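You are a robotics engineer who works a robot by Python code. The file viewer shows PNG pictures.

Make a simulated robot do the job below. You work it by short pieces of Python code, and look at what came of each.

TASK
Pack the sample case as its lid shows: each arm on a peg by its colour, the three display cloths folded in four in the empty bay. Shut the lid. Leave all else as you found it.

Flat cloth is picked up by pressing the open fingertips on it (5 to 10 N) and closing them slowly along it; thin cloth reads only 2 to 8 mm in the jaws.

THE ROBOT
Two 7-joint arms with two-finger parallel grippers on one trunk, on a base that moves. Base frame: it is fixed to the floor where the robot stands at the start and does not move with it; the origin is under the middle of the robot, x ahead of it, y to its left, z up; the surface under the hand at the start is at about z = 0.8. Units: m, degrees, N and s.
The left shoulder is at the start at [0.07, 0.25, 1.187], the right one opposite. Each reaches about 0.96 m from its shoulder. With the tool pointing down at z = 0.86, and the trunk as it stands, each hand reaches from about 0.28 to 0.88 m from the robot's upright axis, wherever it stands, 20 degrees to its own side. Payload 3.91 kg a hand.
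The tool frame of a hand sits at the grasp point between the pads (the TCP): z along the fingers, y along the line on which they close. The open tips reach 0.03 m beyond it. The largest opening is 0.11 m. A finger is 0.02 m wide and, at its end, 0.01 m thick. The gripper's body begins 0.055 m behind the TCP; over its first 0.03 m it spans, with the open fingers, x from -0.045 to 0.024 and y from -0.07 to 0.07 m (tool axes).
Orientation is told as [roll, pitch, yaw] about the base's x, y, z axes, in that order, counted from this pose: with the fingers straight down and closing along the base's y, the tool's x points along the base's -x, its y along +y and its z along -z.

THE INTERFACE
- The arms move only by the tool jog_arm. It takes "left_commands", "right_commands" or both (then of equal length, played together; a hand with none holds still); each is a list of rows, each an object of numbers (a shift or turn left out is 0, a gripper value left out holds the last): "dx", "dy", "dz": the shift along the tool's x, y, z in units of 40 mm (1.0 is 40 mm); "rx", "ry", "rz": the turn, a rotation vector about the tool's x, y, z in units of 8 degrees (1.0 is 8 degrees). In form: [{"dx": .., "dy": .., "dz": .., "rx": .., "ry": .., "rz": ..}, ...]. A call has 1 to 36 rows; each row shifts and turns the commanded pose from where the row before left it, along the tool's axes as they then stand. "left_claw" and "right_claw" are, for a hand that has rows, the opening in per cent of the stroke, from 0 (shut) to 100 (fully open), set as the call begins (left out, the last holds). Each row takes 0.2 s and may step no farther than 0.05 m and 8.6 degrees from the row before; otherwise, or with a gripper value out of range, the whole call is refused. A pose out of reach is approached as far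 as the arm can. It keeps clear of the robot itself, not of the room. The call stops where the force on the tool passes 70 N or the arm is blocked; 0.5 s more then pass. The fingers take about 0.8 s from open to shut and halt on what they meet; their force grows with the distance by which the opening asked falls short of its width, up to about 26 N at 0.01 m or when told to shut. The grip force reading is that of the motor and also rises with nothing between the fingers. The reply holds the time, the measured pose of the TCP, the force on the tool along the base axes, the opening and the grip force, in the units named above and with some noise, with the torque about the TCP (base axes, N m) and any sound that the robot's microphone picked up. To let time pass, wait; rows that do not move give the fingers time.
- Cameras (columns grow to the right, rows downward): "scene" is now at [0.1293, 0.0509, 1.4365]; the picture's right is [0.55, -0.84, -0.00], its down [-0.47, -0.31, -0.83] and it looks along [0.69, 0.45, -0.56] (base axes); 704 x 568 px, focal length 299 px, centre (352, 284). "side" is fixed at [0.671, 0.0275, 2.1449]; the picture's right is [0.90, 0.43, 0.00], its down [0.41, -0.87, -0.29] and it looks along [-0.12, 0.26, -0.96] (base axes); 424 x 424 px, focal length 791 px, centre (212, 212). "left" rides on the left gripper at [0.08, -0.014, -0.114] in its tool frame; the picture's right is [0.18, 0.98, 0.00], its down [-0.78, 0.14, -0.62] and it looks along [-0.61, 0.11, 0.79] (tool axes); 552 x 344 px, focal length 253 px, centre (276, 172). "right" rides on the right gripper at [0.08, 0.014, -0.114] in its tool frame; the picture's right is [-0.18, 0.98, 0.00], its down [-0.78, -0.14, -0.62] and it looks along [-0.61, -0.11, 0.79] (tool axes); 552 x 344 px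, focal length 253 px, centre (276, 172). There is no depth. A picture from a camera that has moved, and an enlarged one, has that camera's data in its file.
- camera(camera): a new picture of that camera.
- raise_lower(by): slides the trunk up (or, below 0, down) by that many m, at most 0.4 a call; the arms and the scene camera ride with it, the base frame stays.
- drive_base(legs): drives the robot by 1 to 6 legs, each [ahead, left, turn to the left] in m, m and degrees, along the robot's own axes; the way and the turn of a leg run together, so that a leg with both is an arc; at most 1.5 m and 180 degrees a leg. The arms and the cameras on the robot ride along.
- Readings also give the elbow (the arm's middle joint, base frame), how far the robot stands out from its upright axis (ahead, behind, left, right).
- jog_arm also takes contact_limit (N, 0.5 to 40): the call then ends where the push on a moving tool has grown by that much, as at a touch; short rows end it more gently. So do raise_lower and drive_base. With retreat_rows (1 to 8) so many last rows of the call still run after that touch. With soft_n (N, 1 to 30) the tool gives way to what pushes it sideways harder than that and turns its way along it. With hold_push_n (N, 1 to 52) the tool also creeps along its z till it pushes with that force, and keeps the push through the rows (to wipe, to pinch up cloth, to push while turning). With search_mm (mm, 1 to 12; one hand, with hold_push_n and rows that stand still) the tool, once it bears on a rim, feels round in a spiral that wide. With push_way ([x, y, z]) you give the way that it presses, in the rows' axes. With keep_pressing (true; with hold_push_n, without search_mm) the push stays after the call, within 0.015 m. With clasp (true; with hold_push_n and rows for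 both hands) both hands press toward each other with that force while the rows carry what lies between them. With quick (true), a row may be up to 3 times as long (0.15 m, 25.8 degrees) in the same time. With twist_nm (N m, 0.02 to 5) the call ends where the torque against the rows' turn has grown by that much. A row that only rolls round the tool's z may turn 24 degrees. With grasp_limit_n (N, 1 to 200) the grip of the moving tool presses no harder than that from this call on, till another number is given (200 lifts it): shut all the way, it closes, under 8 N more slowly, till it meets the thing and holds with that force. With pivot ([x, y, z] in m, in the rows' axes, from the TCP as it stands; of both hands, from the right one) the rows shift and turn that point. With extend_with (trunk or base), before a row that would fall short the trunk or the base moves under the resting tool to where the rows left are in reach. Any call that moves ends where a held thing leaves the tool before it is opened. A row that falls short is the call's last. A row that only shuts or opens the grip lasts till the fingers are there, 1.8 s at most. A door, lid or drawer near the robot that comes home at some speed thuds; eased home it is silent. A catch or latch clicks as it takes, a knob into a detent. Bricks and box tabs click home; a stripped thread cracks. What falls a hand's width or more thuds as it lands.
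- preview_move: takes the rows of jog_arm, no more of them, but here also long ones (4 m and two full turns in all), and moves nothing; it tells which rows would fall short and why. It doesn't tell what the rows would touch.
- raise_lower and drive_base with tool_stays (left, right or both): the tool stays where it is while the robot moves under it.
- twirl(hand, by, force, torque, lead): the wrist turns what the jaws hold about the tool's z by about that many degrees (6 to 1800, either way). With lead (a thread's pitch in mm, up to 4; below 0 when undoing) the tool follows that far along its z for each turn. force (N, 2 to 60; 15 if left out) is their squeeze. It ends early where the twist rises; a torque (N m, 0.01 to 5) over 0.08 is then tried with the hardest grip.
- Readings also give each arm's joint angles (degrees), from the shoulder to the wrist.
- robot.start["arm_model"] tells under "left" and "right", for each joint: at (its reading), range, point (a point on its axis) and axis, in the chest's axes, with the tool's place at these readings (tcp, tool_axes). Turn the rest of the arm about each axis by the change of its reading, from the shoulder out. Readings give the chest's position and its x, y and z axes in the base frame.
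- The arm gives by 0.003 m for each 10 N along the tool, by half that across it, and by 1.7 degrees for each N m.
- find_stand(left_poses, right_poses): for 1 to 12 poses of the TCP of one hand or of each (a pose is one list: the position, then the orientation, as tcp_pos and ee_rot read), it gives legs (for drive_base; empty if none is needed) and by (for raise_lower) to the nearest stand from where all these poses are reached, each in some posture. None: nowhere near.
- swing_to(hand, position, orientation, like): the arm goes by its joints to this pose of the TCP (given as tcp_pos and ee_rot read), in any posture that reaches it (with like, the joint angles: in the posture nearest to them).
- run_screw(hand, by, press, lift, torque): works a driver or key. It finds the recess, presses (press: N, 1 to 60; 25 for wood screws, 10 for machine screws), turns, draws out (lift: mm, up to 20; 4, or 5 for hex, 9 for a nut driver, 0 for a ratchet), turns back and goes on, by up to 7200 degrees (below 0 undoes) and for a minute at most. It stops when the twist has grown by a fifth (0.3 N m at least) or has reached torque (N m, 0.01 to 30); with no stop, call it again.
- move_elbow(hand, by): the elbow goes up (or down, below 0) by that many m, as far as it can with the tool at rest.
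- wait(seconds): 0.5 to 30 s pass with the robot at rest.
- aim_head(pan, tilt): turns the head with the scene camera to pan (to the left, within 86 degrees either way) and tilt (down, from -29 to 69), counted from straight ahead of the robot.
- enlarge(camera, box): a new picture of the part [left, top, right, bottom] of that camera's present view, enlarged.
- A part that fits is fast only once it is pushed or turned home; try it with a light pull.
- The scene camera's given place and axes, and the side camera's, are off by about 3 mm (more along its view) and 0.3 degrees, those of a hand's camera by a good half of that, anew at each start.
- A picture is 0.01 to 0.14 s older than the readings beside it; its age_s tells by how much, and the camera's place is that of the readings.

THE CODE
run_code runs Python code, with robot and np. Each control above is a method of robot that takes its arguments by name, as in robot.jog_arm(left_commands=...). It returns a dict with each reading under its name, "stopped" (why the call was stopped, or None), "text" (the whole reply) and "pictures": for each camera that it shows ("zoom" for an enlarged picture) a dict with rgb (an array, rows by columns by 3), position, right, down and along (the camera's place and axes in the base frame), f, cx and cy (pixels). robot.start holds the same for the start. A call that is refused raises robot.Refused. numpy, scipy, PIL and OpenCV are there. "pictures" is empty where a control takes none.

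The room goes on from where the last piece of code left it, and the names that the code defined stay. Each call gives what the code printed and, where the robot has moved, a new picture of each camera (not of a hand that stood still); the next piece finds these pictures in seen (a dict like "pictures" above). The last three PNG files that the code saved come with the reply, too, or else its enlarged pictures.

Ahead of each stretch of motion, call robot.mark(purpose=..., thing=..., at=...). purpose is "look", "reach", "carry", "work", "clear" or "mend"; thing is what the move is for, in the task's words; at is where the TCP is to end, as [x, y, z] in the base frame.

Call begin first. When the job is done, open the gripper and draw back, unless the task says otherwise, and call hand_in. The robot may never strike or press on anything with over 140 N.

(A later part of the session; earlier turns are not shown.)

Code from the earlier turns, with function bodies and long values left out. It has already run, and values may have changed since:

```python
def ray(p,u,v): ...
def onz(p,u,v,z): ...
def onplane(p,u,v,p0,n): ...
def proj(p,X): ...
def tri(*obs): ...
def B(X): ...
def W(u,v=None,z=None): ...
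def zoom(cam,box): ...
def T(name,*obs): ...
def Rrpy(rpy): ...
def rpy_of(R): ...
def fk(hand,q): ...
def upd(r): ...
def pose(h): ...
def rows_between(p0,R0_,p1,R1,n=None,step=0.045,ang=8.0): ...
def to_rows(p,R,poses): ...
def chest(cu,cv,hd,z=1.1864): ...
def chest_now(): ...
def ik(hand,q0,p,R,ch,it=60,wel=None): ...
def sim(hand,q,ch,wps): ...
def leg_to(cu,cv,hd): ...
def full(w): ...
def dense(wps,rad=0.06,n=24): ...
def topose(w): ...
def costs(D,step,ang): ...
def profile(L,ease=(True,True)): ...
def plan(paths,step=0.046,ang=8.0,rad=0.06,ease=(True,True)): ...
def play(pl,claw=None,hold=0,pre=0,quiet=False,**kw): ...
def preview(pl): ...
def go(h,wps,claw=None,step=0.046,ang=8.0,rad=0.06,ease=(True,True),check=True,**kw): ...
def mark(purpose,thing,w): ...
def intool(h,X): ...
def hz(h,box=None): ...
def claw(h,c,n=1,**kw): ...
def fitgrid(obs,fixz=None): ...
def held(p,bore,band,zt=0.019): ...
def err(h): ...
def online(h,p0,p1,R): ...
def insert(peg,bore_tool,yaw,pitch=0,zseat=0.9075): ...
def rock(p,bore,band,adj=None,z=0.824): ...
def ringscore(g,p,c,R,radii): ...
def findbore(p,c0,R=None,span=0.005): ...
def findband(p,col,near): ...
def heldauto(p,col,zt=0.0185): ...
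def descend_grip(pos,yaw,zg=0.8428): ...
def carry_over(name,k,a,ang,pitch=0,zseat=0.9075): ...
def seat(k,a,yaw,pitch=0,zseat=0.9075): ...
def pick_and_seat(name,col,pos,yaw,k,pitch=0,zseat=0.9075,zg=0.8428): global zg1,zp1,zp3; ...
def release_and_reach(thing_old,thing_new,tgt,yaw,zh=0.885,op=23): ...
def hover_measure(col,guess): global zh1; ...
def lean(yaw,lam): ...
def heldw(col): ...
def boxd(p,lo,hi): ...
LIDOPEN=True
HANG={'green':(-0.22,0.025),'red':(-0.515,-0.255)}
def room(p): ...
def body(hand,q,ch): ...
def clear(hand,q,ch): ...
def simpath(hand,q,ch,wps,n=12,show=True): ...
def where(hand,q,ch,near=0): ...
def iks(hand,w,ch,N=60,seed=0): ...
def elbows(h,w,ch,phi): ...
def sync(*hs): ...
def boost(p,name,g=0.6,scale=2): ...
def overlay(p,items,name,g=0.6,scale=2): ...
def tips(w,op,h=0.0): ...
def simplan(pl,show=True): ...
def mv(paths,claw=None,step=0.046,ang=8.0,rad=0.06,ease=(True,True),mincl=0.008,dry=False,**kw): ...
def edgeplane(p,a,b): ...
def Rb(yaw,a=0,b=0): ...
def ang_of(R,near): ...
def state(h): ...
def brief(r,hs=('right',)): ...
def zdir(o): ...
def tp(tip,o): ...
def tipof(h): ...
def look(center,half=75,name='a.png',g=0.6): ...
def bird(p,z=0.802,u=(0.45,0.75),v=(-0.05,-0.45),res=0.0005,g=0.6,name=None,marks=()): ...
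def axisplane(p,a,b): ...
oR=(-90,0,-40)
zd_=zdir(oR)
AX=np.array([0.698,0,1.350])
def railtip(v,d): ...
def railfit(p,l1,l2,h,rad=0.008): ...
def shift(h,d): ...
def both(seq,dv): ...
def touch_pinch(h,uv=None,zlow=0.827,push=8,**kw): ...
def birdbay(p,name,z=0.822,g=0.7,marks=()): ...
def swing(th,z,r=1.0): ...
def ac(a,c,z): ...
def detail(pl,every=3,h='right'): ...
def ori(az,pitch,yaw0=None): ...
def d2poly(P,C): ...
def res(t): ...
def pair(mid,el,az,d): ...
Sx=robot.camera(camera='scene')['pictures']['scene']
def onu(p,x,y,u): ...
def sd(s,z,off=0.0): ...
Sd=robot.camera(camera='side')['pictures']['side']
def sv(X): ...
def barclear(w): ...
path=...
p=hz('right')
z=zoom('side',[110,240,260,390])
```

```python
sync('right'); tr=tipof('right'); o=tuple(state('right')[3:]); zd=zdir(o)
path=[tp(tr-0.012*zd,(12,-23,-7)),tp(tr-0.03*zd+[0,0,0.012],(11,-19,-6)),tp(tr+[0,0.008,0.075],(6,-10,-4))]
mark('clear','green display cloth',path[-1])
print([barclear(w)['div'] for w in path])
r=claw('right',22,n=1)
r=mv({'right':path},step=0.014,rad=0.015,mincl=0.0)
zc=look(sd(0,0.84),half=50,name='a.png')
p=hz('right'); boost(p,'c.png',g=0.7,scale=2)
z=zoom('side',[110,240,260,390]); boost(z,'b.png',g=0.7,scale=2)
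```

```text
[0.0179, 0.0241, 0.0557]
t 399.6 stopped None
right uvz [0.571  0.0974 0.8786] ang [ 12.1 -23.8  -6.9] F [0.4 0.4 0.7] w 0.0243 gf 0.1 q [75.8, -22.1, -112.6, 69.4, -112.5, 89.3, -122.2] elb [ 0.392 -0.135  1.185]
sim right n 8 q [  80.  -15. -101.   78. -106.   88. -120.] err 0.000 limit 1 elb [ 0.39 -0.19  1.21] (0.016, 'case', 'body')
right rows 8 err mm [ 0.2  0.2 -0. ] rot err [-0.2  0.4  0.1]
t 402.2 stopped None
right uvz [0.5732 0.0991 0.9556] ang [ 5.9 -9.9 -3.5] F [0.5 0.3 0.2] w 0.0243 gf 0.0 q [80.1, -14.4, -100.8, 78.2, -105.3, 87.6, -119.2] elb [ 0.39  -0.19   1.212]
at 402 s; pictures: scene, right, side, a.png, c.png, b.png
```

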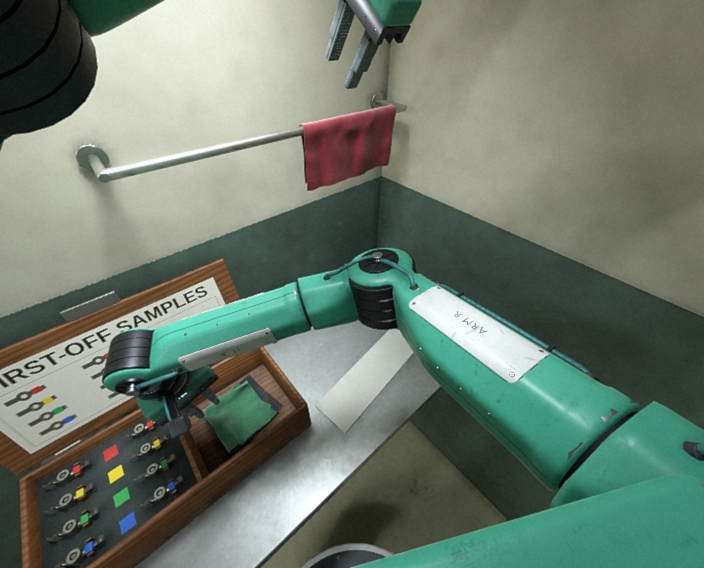

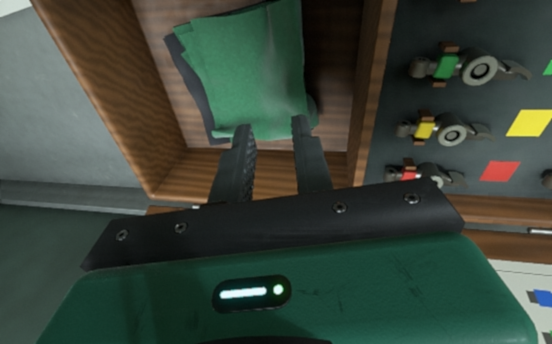

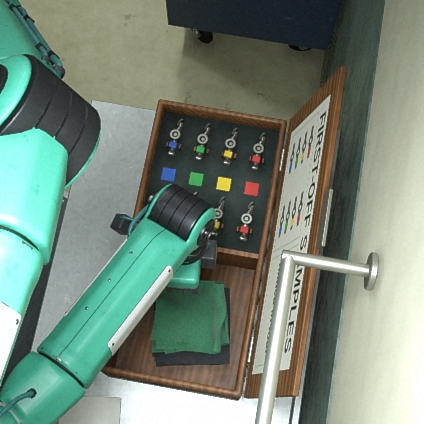

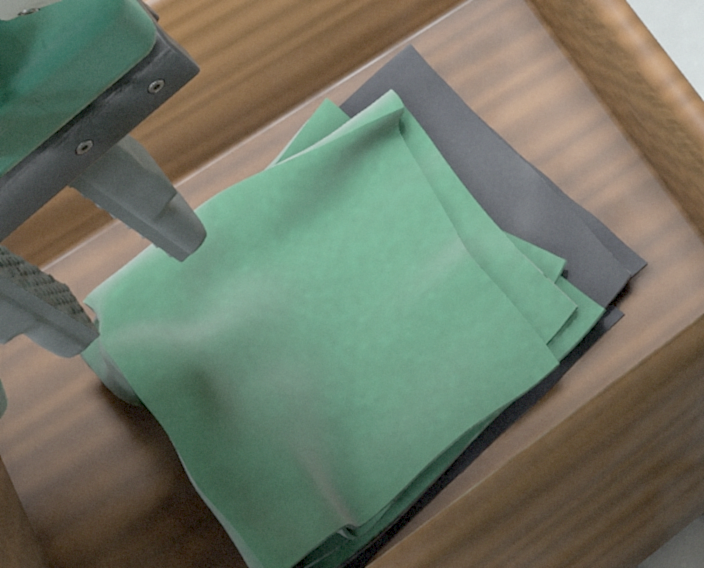

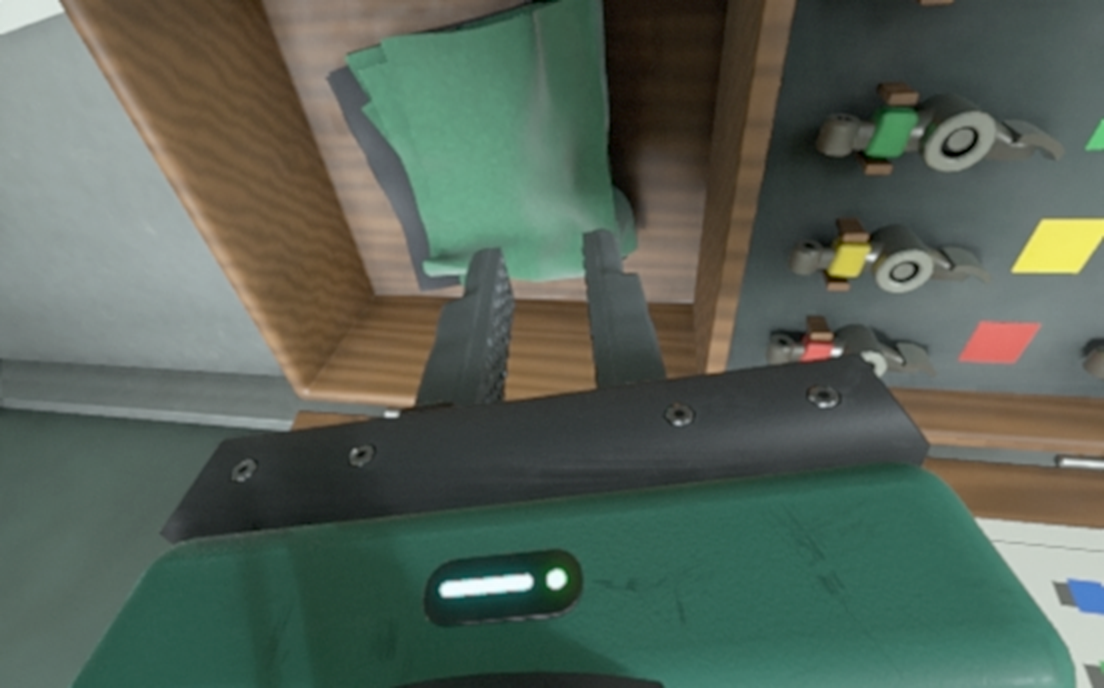

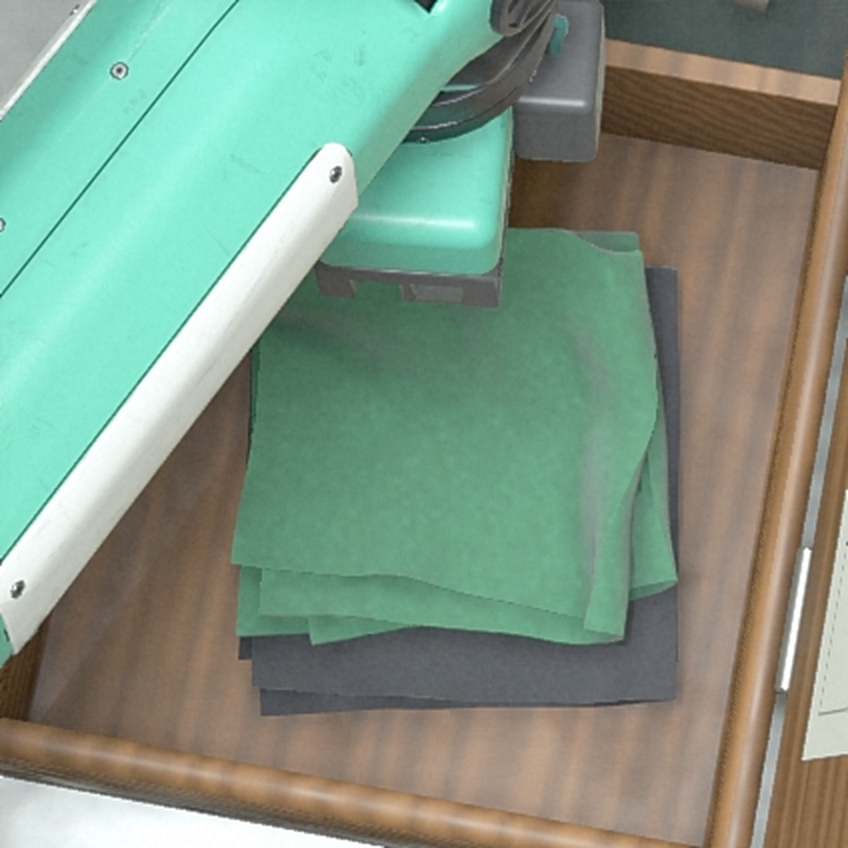

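```python
import inspect
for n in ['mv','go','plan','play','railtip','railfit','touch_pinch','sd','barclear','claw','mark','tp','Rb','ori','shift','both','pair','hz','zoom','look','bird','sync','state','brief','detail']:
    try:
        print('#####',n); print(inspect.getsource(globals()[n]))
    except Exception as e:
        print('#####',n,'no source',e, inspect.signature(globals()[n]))
print(oR, AX, zd_, HANG, LIDOPEN)
```

```text
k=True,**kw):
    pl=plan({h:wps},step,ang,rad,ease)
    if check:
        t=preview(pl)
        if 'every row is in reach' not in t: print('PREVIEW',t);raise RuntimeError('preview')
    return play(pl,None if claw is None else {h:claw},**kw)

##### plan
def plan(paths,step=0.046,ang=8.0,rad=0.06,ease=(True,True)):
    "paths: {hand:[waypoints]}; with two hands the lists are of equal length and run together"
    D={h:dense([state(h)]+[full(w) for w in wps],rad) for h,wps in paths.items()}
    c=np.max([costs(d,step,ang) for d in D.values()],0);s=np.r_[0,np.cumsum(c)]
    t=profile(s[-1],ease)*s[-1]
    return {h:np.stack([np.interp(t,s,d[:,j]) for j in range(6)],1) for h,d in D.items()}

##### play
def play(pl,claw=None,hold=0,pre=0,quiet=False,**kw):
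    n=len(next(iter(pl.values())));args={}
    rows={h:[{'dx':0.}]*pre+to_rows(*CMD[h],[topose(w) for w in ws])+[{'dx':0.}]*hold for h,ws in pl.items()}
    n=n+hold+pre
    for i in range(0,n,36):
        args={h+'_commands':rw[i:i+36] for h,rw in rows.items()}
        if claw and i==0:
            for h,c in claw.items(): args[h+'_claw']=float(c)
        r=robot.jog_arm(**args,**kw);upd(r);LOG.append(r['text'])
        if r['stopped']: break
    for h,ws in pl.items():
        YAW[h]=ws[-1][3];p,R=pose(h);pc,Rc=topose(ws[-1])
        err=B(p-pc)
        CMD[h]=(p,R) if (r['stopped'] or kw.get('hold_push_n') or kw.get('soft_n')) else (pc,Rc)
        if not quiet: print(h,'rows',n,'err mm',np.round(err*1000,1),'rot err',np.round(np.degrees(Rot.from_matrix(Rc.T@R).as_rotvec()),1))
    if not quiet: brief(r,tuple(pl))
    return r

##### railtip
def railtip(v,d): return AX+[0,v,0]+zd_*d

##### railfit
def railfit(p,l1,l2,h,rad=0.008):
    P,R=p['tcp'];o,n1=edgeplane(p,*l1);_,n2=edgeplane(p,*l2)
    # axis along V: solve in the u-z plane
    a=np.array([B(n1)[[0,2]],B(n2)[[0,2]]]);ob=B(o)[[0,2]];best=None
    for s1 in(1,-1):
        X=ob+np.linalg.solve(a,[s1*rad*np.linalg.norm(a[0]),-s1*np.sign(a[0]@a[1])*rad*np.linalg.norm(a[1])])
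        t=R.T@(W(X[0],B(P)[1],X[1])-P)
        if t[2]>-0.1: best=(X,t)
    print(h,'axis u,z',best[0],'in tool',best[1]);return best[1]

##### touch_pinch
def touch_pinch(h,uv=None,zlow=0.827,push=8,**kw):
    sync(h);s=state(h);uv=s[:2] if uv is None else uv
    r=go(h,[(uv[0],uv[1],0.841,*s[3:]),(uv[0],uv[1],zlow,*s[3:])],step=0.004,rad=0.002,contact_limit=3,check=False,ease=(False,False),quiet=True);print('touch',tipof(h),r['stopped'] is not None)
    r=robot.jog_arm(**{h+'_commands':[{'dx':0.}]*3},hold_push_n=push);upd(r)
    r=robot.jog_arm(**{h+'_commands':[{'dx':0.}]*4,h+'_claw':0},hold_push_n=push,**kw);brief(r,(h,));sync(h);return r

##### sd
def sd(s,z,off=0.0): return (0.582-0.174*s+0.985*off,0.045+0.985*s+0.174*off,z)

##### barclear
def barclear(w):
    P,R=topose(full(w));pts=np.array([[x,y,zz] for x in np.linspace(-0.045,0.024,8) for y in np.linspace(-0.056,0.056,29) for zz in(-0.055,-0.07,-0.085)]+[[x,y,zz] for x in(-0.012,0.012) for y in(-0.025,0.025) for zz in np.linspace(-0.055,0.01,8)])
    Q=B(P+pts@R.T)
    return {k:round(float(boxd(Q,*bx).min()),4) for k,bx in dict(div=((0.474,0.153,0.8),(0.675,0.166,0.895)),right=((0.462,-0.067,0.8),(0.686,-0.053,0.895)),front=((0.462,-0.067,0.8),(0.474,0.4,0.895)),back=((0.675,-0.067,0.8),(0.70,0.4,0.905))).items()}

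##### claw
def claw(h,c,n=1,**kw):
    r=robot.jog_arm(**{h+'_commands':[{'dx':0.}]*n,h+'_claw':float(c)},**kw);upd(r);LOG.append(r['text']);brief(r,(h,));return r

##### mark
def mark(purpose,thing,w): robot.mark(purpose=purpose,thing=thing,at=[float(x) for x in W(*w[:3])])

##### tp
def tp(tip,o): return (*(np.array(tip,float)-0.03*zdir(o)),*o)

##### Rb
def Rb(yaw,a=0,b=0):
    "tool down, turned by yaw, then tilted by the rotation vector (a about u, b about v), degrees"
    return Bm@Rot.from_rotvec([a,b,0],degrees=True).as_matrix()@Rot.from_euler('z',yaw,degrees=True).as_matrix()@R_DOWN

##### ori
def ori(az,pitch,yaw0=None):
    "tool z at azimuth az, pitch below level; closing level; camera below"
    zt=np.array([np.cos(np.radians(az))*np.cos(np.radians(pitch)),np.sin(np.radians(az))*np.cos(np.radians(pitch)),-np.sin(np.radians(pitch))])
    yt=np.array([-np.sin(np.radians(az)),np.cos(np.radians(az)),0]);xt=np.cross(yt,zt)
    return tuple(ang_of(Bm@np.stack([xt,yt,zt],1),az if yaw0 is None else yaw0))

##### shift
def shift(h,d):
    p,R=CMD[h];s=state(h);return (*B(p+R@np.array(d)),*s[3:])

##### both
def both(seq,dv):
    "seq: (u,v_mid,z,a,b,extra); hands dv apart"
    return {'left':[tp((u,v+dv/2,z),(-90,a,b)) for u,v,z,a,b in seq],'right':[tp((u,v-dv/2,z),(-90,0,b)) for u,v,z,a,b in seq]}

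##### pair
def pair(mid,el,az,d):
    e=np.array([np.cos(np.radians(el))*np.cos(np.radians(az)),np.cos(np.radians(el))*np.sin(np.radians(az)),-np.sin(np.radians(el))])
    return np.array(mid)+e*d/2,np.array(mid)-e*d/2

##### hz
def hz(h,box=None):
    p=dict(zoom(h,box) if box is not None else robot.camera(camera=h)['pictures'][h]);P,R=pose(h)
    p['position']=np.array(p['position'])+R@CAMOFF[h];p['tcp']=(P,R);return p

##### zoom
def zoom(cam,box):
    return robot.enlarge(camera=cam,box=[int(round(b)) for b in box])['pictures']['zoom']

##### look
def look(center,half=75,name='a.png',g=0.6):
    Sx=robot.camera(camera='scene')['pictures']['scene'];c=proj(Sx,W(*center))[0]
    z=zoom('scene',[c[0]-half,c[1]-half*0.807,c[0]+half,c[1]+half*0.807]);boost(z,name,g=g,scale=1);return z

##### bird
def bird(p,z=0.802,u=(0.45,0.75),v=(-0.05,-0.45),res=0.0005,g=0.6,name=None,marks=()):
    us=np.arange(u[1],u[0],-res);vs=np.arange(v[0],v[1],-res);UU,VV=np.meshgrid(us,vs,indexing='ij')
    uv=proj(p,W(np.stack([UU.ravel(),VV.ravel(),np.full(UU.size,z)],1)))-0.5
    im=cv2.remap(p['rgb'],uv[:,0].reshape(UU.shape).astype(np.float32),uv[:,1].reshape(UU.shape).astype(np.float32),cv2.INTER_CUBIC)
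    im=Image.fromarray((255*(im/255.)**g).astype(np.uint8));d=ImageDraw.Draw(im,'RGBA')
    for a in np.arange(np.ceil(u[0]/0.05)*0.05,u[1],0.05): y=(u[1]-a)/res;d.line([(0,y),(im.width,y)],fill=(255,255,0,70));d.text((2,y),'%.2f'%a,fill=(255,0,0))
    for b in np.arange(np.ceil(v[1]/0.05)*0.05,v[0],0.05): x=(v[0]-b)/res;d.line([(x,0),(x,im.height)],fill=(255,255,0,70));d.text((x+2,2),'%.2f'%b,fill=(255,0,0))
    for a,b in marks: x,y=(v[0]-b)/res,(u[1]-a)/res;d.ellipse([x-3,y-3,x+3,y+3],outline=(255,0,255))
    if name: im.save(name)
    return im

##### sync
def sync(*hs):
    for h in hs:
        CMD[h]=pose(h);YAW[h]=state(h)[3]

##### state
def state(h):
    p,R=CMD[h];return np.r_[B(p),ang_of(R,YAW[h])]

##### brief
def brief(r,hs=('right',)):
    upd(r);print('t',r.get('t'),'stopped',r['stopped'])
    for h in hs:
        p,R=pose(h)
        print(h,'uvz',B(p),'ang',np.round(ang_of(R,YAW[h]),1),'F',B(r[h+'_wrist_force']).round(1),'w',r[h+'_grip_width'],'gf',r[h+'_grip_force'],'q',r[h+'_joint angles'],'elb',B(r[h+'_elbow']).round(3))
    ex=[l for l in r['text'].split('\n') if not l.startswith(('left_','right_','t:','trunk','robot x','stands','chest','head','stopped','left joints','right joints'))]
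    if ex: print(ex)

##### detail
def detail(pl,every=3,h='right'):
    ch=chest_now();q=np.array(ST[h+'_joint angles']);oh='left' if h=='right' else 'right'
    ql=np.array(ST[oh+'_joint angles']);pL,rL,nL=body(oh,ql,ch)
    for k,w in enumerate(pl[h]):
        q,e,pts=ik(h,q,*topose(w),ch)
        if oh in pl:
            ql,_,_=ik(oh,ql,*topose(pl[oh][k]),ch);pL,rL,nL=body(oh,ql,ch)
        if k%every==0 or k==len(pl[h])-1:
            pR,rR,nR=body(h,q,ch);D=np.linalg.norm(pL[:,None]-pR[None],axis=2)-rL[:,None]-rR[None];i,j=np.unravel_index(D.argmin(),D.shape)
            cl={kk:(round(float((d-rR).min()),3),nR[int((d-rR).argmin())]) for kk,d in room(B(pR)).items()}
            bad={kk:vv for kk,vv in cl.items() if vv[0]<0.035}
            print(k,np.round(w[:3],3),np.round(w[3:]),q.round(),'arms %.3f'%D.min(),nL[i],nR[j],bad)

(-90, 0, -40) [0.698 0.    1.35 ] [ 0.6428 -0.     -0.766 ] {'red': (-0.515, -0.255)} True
at 402 s; pictures: none, as the robot has not moved
```

```python
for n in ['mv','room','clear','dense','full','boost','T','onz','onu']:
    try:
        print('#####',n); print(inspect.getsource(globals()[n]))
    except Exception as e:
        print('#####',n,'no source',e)
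Sx=robot.camera(camera='scene')['pictures']['scene'];boost(Sx,'a.png',g=0.7,scale=1.5)
Sd=robot.camera(camera='side')['pictures']['side'];boost(Sd,'b.png',g=0.7,scale=2)
print(state('left'),state('right'))
```

```text
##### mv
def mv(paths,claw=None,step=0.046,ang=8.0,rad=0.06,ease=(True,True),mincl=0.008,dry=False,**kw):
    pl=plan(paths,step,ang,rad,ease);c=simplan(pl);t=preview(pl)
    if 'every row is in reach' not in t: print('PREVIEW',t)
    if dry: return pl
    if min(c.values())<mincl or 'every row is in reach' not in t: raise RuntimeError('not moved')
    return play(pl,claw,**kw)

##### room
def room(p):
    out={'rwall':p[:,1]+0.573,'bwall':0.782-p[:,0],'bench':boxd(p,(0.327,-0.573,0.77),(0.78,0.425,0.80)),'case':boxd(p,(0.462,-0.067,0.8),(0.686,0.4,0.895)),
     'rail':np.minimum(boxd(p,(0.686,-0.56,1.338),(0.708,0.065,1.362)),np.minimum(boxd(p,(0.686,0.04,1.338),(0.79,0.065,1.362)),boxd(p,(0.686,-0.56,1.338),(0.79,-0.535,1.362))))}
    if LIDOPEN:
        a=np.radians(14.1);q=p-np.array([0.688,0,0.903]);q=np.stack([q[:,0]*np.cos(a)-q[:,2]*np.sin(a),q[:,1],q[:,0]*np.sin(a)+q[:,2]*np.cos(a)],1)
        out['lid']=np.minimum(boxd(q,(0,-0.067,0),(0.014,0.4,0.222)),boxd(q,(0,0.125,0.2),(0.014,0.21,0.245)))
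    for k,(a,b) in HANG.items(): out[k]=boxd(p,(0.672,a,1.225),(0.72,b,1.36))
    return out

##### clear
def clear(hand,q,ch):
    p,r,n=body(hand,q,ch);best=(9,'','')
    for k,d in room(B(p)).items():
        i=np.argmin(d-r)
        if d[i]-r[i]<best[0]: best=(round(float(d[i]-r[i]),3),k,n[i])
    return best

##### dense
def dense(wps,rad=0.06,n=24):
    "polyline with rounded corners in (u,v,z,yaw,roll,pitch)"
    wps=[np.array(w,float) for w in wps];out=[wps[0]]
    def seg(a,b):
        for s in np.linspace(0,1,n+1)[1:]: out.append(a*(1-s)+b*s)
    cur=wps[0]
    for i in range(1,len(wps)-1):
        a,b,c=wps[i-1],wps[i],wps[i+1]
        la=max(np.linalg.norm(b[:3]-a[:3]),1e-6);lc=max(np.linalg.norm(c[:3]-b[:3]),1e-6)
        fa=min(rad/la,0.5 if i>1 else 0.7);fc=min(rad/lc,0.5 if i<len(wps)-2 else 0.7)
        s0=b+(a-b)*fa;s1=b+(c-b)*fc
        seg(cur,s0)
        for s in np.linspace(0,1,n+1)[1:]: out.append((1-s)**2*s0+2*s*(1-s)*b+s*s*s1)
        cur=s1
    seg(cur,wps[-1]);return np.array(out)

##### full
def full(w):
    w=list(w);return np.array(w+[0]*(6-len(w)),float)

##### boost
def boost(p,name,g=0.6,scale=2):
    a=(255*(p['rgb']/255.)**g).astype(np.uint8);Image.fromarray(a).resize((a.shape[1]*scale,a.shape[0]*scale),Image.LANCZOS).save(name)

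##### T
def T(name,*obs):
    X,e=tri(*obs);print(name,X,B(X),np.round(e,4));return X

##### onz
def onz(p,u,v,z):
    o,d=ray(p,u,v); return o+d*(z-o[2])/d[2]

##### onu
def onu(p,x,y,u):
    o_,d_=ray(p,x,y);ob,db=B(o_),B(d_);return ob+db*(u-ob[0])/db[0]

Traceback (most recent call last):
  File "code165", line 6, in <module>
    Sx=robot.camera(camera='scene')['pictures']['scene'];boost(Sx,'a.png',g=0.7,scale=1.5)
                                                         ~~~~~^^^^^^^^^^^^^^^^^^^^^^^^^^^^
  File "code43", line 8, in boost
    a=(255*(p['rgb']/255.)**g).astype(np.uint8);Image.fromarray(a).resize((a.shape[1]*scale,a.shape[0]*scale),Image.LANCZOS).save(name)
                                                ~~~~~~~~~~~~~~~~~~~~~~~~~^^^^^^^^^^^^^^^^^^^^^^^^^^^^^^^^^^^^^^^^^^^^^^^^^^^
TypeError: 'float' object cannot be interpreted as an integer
at 402 s; pictures: none, as the robot has not moved
```

```python
Sx=robot.camera(camera='scene')['pictures']['scene'];boost(Sx,'a.png',g=0.7,scale=2)
Sd=robot.camera(camera='side')['pictures']['side'];boost(Sd,'b.png',g=0.7,scale=2)
print(state('left'),state('right'))
zr=look((0.69,-0.39,1.3),half=110,name='c.png')
```

```text
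[  0.576  -0.28    1.47  -90.     -0.    -36.   ] [  0.573    0.0989   0.9556   6.     -10.      -4.    ]
at 402 s; pictures: a.png, b.png, c.png
```

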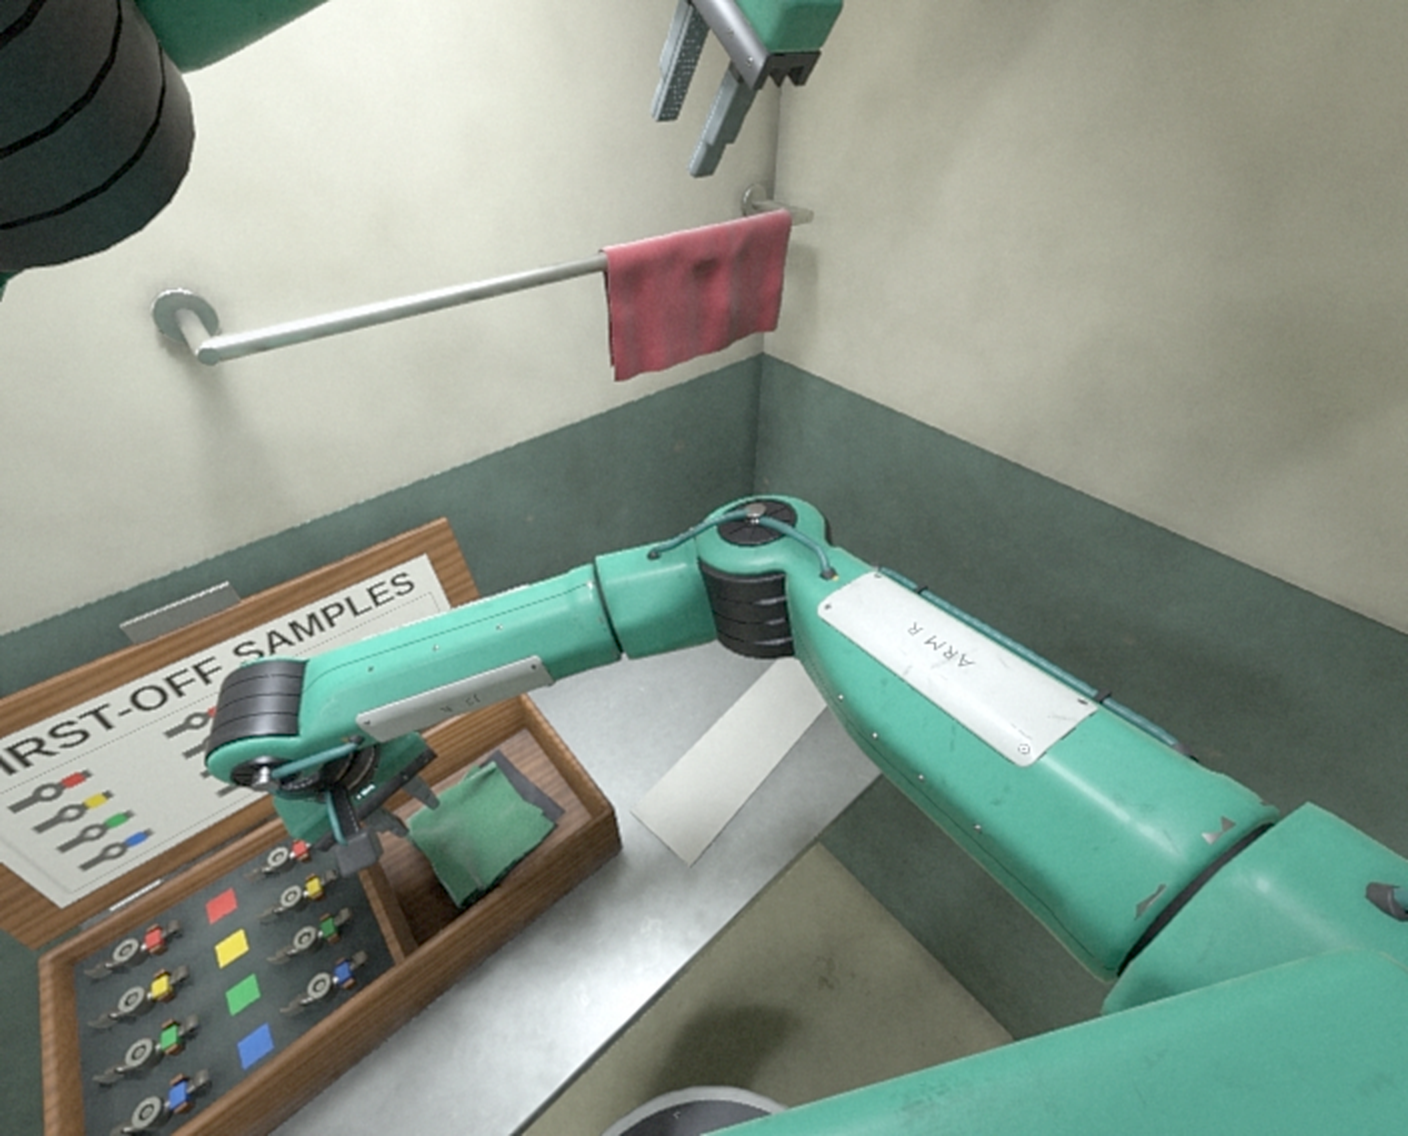

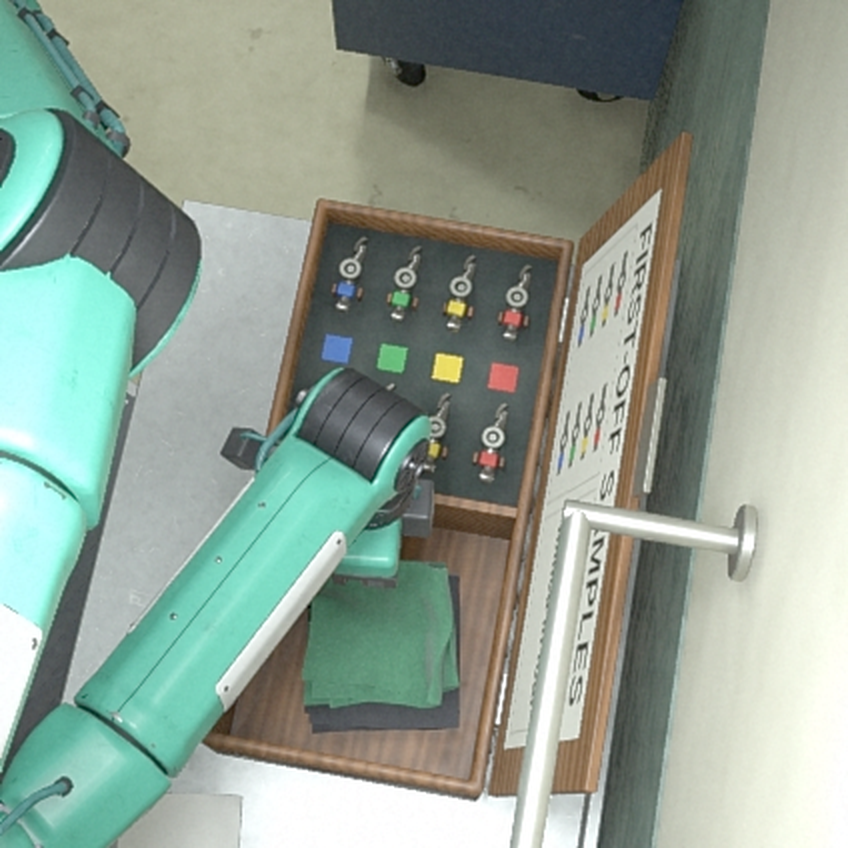

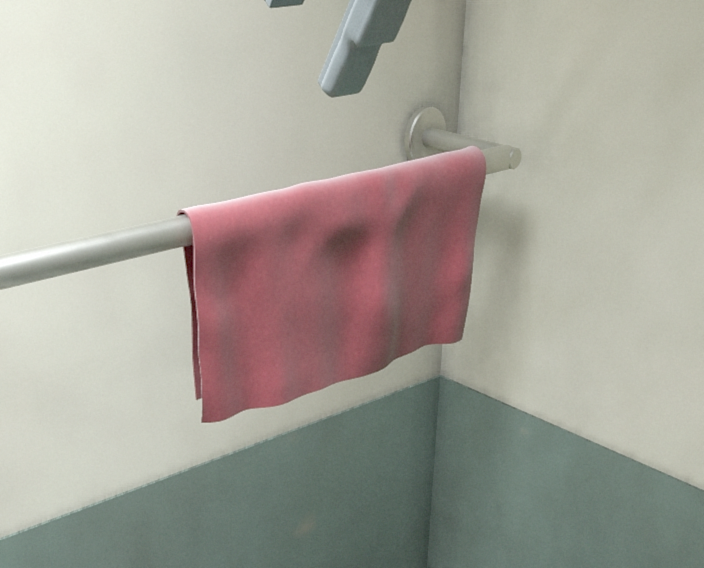

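```python
print('left edge top',onu(zr,190,214,0.692),'left bottom front',onu(zr,203,421,0.688),'left bottom back',onu(zr,195,398,0.708))
print('right edge top',onu(zr,485,153,0.690),'right bottom',onu(zr,463,340,0.688))
print('post',onu(zr,513,158,0.690))
oR=(-90,0,-36);zd_=zdir(oR);print(zd_)
vL,vR=-0.284,-0.500
pre=lambda v,d: tp(railtip(v,d),oR)
print(pre(vL,-0.028),pre(vR,-0.028),pre(vL,-0.12))
Lw=[state('left'),state('left'),state('left'),pre(vL,-0.10),pre(vL,-0.028)]
Rw=[(0.56,0.03,1.03,-5,-8,-6),(0.55,-0.22,1.15,-45,0,-18),(0.57,-0.47,1.33,-85,0,-34),pre(vR,-0.11),pre(vR,-0.028)]
pl=mv({'left':Lw,'right':Rw},dry=True);detail(pl,2)
```

```text
left edge top [ 0.692  -0.2678  1.3636] left bottom front [ 0.688  -0.2596  1.242 ] left bottom back [ 0.708  -0.2676  1.2487]
right edge top [ 0.69   -0.5118  1.3624] right bottom [ 0.688  -0.503   1.2355]
post [ 0.69   -0.542   1.3553]
[ 0.5878 -0.     -0.809 ]
(np.float64(0.6639084553670366), np.float64(-0.284), np.float64(1.396922985673747), -90, 0, -36) (np.float64(0.6639084553670366), np.float64(-0.5), np.float64(1.396922985673747), -90, 0, -36) (np.float64(0.609832212156129), np.float64(-0.284), np.float64(1.471352549156242), -90, 0, -36)
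sim left n 21 q [ 121.  -12. -103.   43.   89.  -93.  -12.] err 0.000 limit 9 elb [0.49 0.07 1.48] (0.088, 'red', 'motor')
sim right n 21 q [104.  27. -69.  48. -94.  83. -97.] err 0.000 limit 11 elb [ 0.23 -0.43  1.38] (0.0, 'rwall', 'elbow')
0 [0.57  0.085 0.97 ] [  4. -10.  -4.] [  81.  -12. -100.   81. -105.   88. -117.] arms 0.204 upper fore {}
2 [0.561 0.026 1.026] [-6. -8. -6.] [  85.   -2.  -95.   91. -104.   90. -108.] arms 0.179 upper fore {}
4 [ 0.557 -0.053  1.07 ] [-18.  -5. -10.] [  88.   10.  -91.  100. -104.   89. -100.] arms 0.167 elbow fore {}
6 [ 0.553 -0.134  1.109] [-31.  -3. -14.] [  89.   22.  -87.  104. -103.   87.  -95.] arms 0.160 body fore {}
8 [ 0.551 -0.215  1.15 ] [-44.  -0. -18.] [  90.   32.  -82.  105. -101.   85.  -92.] arms 0.109 body fore {}
10 [ 0.556 -0.29   1.201] [-56.   0. -23.] [ 92.  39. -78. 102. -99.  84. -90.] arms 0.056 body fore {'rwall': (0.015, 'elbow')}
12 [ 0.562 -0.364  1.254] [-68.   0. -27.] [ 94.  43. -74.  95. -97.  83. -89.] arms 0.041 body fore {'rwall': (0.004, 'elbow')}
14 [ 0.568 -0.437  1.307] [-80.   0. -32.] [ 96.  45. -71.  85. -94.  83. -88.] arms 0.061 body cam {'rwall': (0.0, 'elbow')}
16 [ 0.588 -0.482  1.382] [-87.   0. -35.] [102.  40. -69.  71. -93.  85. -90.] arms 0.047 motor cam {'rwall': (0.015, 'elbow')}
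18 [ 0.634 -0.499  1.433] [-90.   0. -36.] [107.  30. -69.  51. -93.  87. -96.] arms 0.055 wrist cam {'rwall': (0.022, 'fore')}
20 [ 0.664 -0.5    1.397] [-90.   0. -36.] [104.  27. -69.  48. -94.  83. -97.] arms 0.056 wrist cam {'rwall': (0.021, 'fore')}
at 402 s; pictures: scene, side
```

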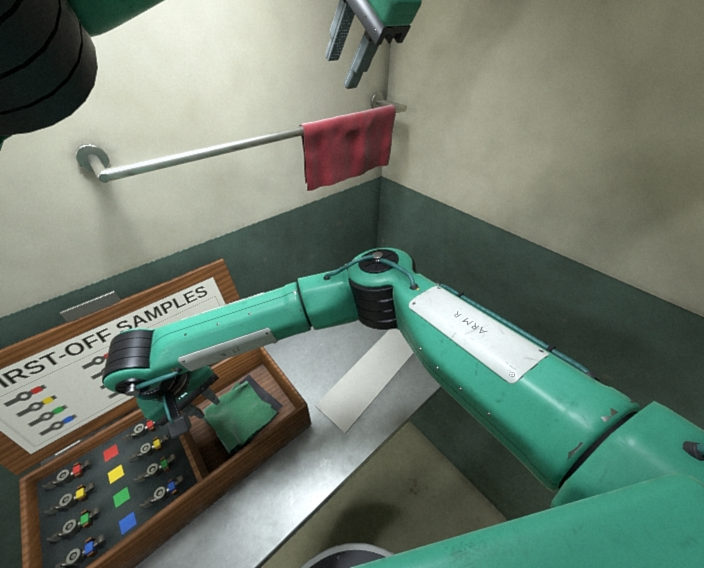

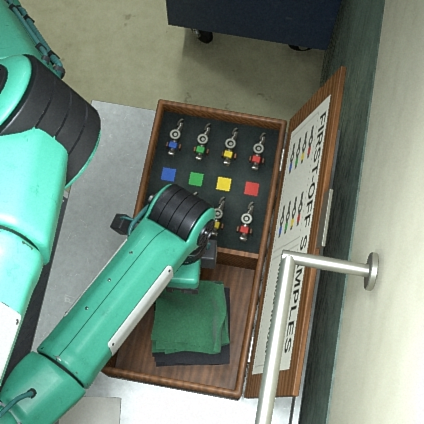

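```python
vL,vR=-0.285,-0.497
Lw=[state('left'),state('left'),state('left'),pre(vL,-0.10),pre(vL,-0.028)]
for Rw in ([(0.57,0.03,1.03,-5,-8,-6),(0.60,-0.22,1.11,-45,-5,-16),(0.605,-0.46,1.28,-85,-7,-28),tp(railtip(vR,-0.09),(-90,-2,-35)),pre(vR,-0.028)],
           [(0.57,0.03,1.03,-5,-8,-6),(0.60,-0.22,1.11,-45,-3,-14),(0.60,-0.47,1.28,-85,-4,-26),tp(railtip(vR,-0.09),(-90,-1,-34)),pre(vR,-0.028)]):
    pl=mv({'left':Lw,'right':Rw},dry=True);detail(pl,2)
```

```text
sim left n 21 q [ 121.  -12. -103.   42.   89.  -93.  -12.] err 0.000 limit 8 elb [0.49 0.07 1.48] (0.088, 'red', 'motor')
sim right n 21 q [104.  28. -69.  48. -94.  83. -97.] err 0.000 limit 11 elb [ 0.23 -0.43  1.38] (0.016, 'rwall', 'elbow')
0 [0.572 0.085 0.97 ] [  4. -10.  -4.] [  81.  -12. -100.   80. -105.   88. -117.] arms 0.205 upper fore {}
2 [0.572 0.025 1.024] [-6. -8. -6.] [  85.   -3.  -95.   89. -104.   89. -110.] arms 0.186 upper fore {}
4 [ 0.581 -0.058  1.058] [-19.  -7. -10.] [  87.    8.  -92.   94. -105.   89. -102.] arms 0.184 elbow fore {}
6 [ 0.591 -0.143  1.085] [-33.  -6. -13.] [  88.   18.  -89.   96. -106.   87.  -97.] arms 0.171 body fore {}
8 [ 0.599 -0.226  1.118] [-46.  -5. -16.] [  89.   26.  -86.   95. -105.   85.  -93.] arms 0.137 body fore {}
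10 [ 0.602 -0.301  1.168] [-59.  -6. -20.] [  91.   33.  -82.   93. -104.   84.  -90.] arms 0.090 body fore {}
12 [ 0.603 -0.375  1.22 ] [-71.  -6. -24.] [  94.   37.  -79.   87. -102.   84.  -88.] arms 0.059 body fore {'rwall': (0.022, 'elbow')}
14 [ 0.606 -0.444  1.277] [-82.  -7. -27.] [  97.   39.  -76.   79. -101.   83.  -87.] arms 0.069 motor fore {'rwall': (0.016, 'elbow')}
16 [ 0.616 -0.477  1.359] [-87.  -5. -31.] [102.  36. -72.  67. -97.  86. -90.] arms 0.041 motor cam {'rwall': (0.028, 'elbow')}
18 [ 0.64  -0.495  1.424] [-90.  -1. -35.] [107.  29. -70.  51. -95.  86. -95.] arms 0.048 wrist cam {'rwall': (0.029, 'motor')}
20 [ 0.664 -0.497  1.397] [-90.   0. -36.] [104.  28. -69.  48. -94.  83. -97.] arms 0.052 wrist cam {'rwall': (0.024, 'fore')}
sim left n 21 q [ 121.  -12. -103.   42.   89.  -93.  -12.] err 0.000 limit 8 elb [0.49 0.07 1.48] (0.088, 'red', 'motor')
sim right n 21 q [104.  28. -70.  48. -94.  83. -97.] err 0.000 limit 11 elb [ 0.23 -0.43  1.38] (0.016, 'rwall', 'elbow')
0 [0.572 0.085 0.971] [  4. -10.  -4.] [  81.  -12. -100.   80. -105.   88. -117.] arms 0.205 upper fore {}
2 [0.572 0.024 1.025] [-6. -8. -6.] [  85.   -3.  -95.   89. -104.   89. -110.] arms 0.186 upper fore {}
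4 [ 0.581 -0.059  1.059] [-19.  -6.  -9.] [  87.    8.  -92.   94. -104.   88. -103.] arms 0.186 elbow fore {}
6 [ 0.591 -0.145  1.086] [-33.  -5. -12.] [  88.   18.  -89.   95. -104.   87.  -98.] arms 0.169 body fore {}
8 [ 0.599 -0.229  1.119] [-46.  -3. -15.] [  89.   26.  -85.   94. -103.   85.  -95.] arms 0.133 body fore {}
10 [ 0.6   -0.305  1.168] [-59.  -3. -18.] [  91.   33.  -82.   91. -101.   85.  -92.] arms 0.088 body fore {}
12 [ 0.6   -0.38   1.219] [-71.  -4. -22.] [ 93.  37. -78.  85. -99.  85. -90.] arms 0.065 body fore {'rwall': (0.021, 'elbow')}
14 [ 0.601 -0.451  1.274] [-82.  -4. -25.] [ 96.  39. -75.  76. -97.  85. -89.] arms 0.082 motor fore {'rwall': (0.016, 'elbow')}
16 [ 0.613 -0.482  1.358] [-87.  -3. -30.] [102.  36. -72.  65. -95.  87. -91.] arms 0.046 motor cam {'rwall': (0.03, 'elbow')}
18 [ 0.64  -0.496  1.425] [-90.  -1. -34.] [107.  29. -70.  50. -94.  87. -96.] arms 0.050 wrist cam {'rwall': (0.027, 'fore')}
20 [ 0.664 -0.497  1.397] [-90.   0. -36.] [104.  28. -70.  48. -94.  83. -97.] arms 0.052 wrist cam {'rwall': (0.024, 'fore')}
at 402 s; pictures: scene, side
```

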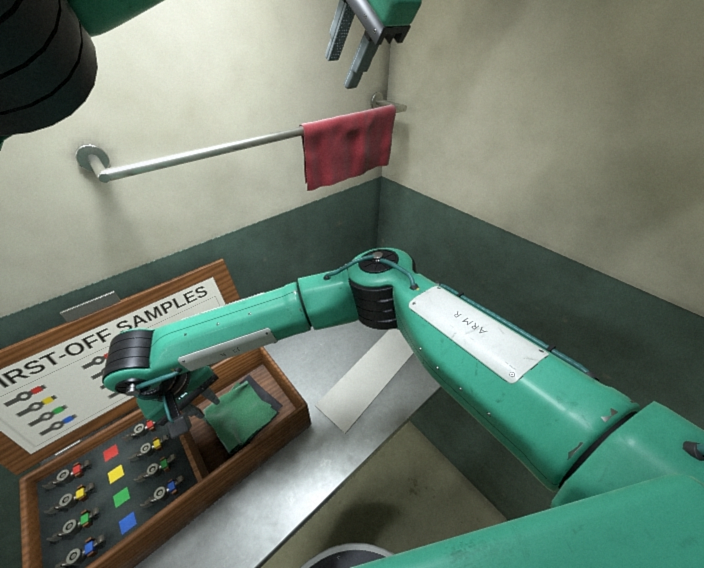

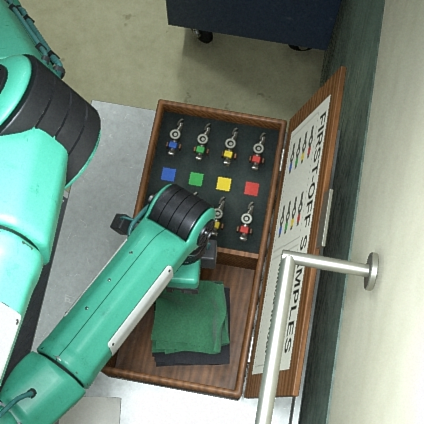

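```python
Rw=[(0.57,0.03,1.03,-5,-8,-6),(0.60,-0.22,1.11,-45,-5,-16),(0.607,-0.46,1.28,-85,-7,-28),tp(railtip(vR,-0.09),(-90,-2,-35)),pre(vR,-0.028)]
mark('reach','red display cloth',pre(vR,-0.028))
r=mv({'left':Lw,'right':Rw},claw={'left':36,'right':36})
pL_=hz('left');pR_=hz('right');boost(pL_,'a.png',g=0.7,scale=2);boost(pR_,'b.png',g=0.7,scale=2)
zr=look((0.69,-0.39,1.33),half=110,name='c.png')
```

```text
sim left n 21 q [ 121.  -12. -103.   42.   89.  -93.  -12.] err 0.000 limit 8 elb [0.49 0.07 1.48] (0.088, 'red', 'motor')
sim right n 21 q [104.  28. -69.  48. -94.  83. -97.] err 0.000 limit 11 elb [ 0.23 -0.43  1.38] (0.017, 'rwall', 'elbow')
left rows 21 err mm [-0.9  2.2 -0.6] rot err [ 0.1  0.1 -0.1]
right rows 21 err mm [ 0.7  0.3 -0. ] rot err [ 0.2 -0.2 -0. ]
t 407.5 stopped None
left uvz [ 0.663  -0.2828  1.3963] ang [-89.9   0.1 -35.9] F [-0.5  0.4 -0.1] w 0.0395 gf 0.1 q [121.5, -10.9, -102.5, 45.0, 88.7, -93.8, -10.4] elb [0.49  0.081 1.482]
right uvz [ 0.6646 -0.4967  1.3969] ang [-90.   -0.2 -35.8] F [0.1 0.2 1.6] w 0.0395 gf 0.0 q [104.0, 28.1, -68.4, 49.8, -95.4, 83.5, -96.0] elb [ 0.229 -0.433  1.377]
at 407 s; pictures: scene, right, left, side, a.png, b.png, c.png
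```

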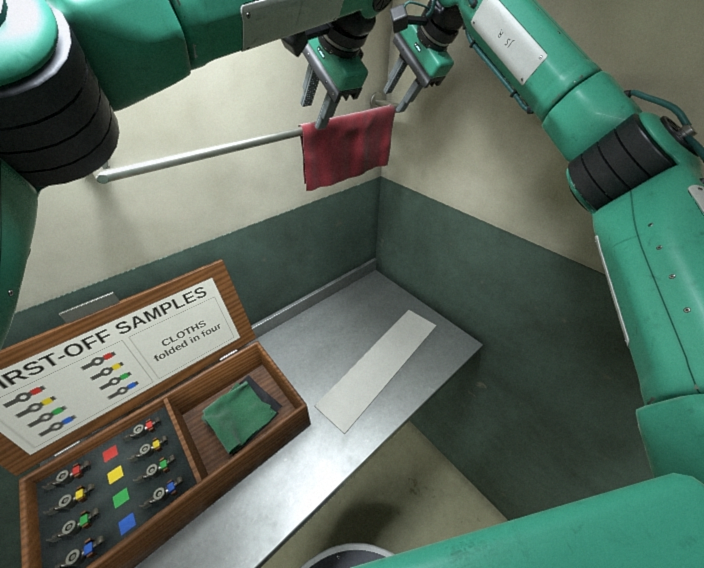

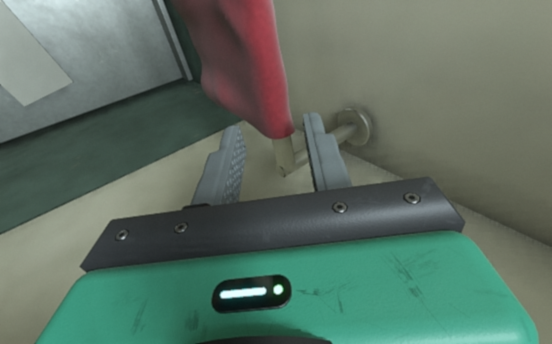

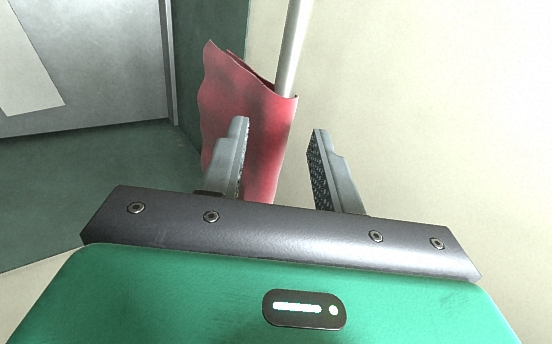

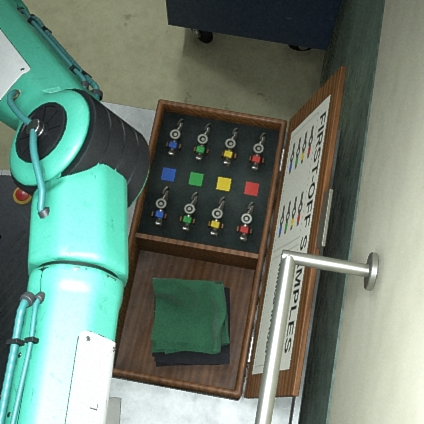

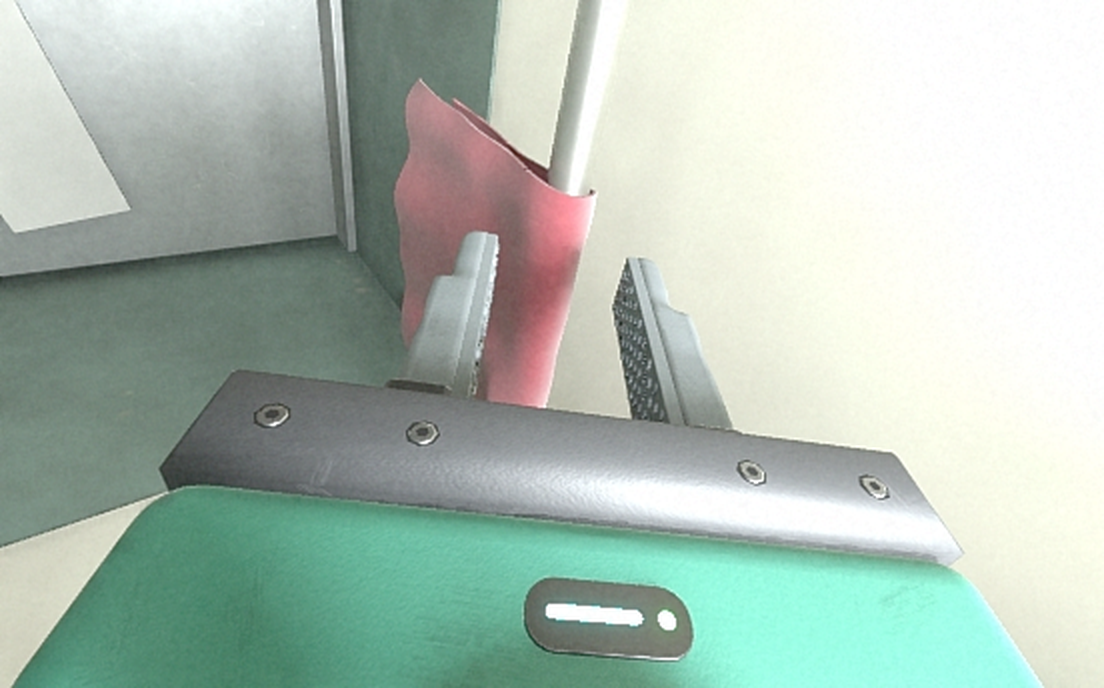

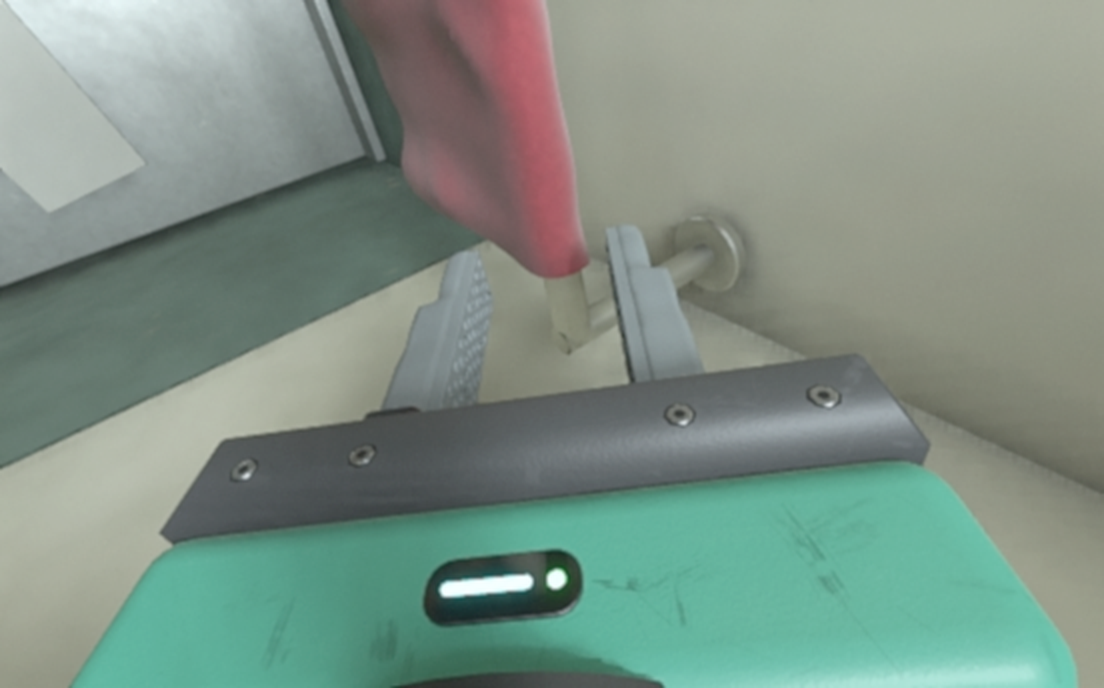

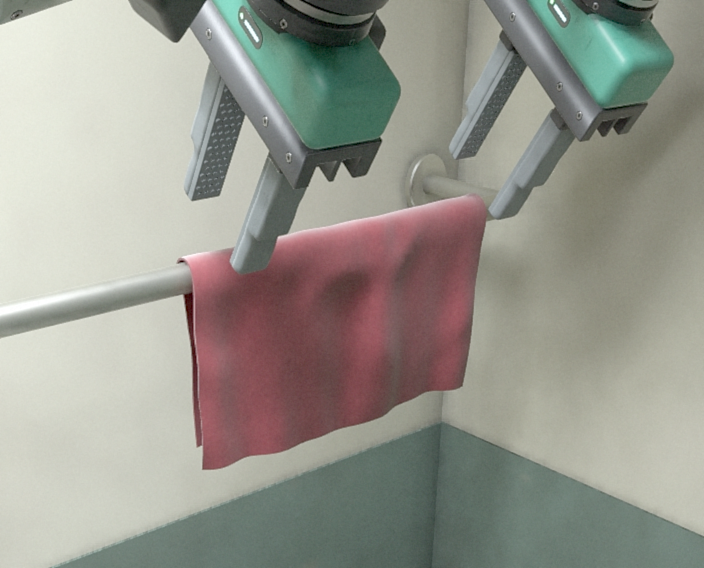

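```python
def intool(p,x,y,zt):
    P,R=p['tcp'];o,d=ray(p,x,y);o=R.T@(o-P);d=R.T@d;return o+d*(zt-o[2])/d[2]
print('L edge',intool(pL_,286,98.5,0.047),' R edge',intool(pR_,280,138.5,0.047))
railfit(pL_,((577/2,0),(550/2,180/2)),((627/2,0),(580/2,190/2)),'left')
zR=hz('right',[230,90,350,190]);boost(zR,'a.png',g=0.7,scale=1)
zL=hz('left',[200,20,350,140]);boost(zL,'b.png',g=0.7,scale=1)
```

```text
L edge [0.0187 0.0006 0.047 ]  R edge [-0.0145  0.0024  0.047 ]
left axis u,z [0.7098 1.3322] in tool [-0.0001  0.0003  0.0793]
at 407 s; pictures: a.png, b.png
```

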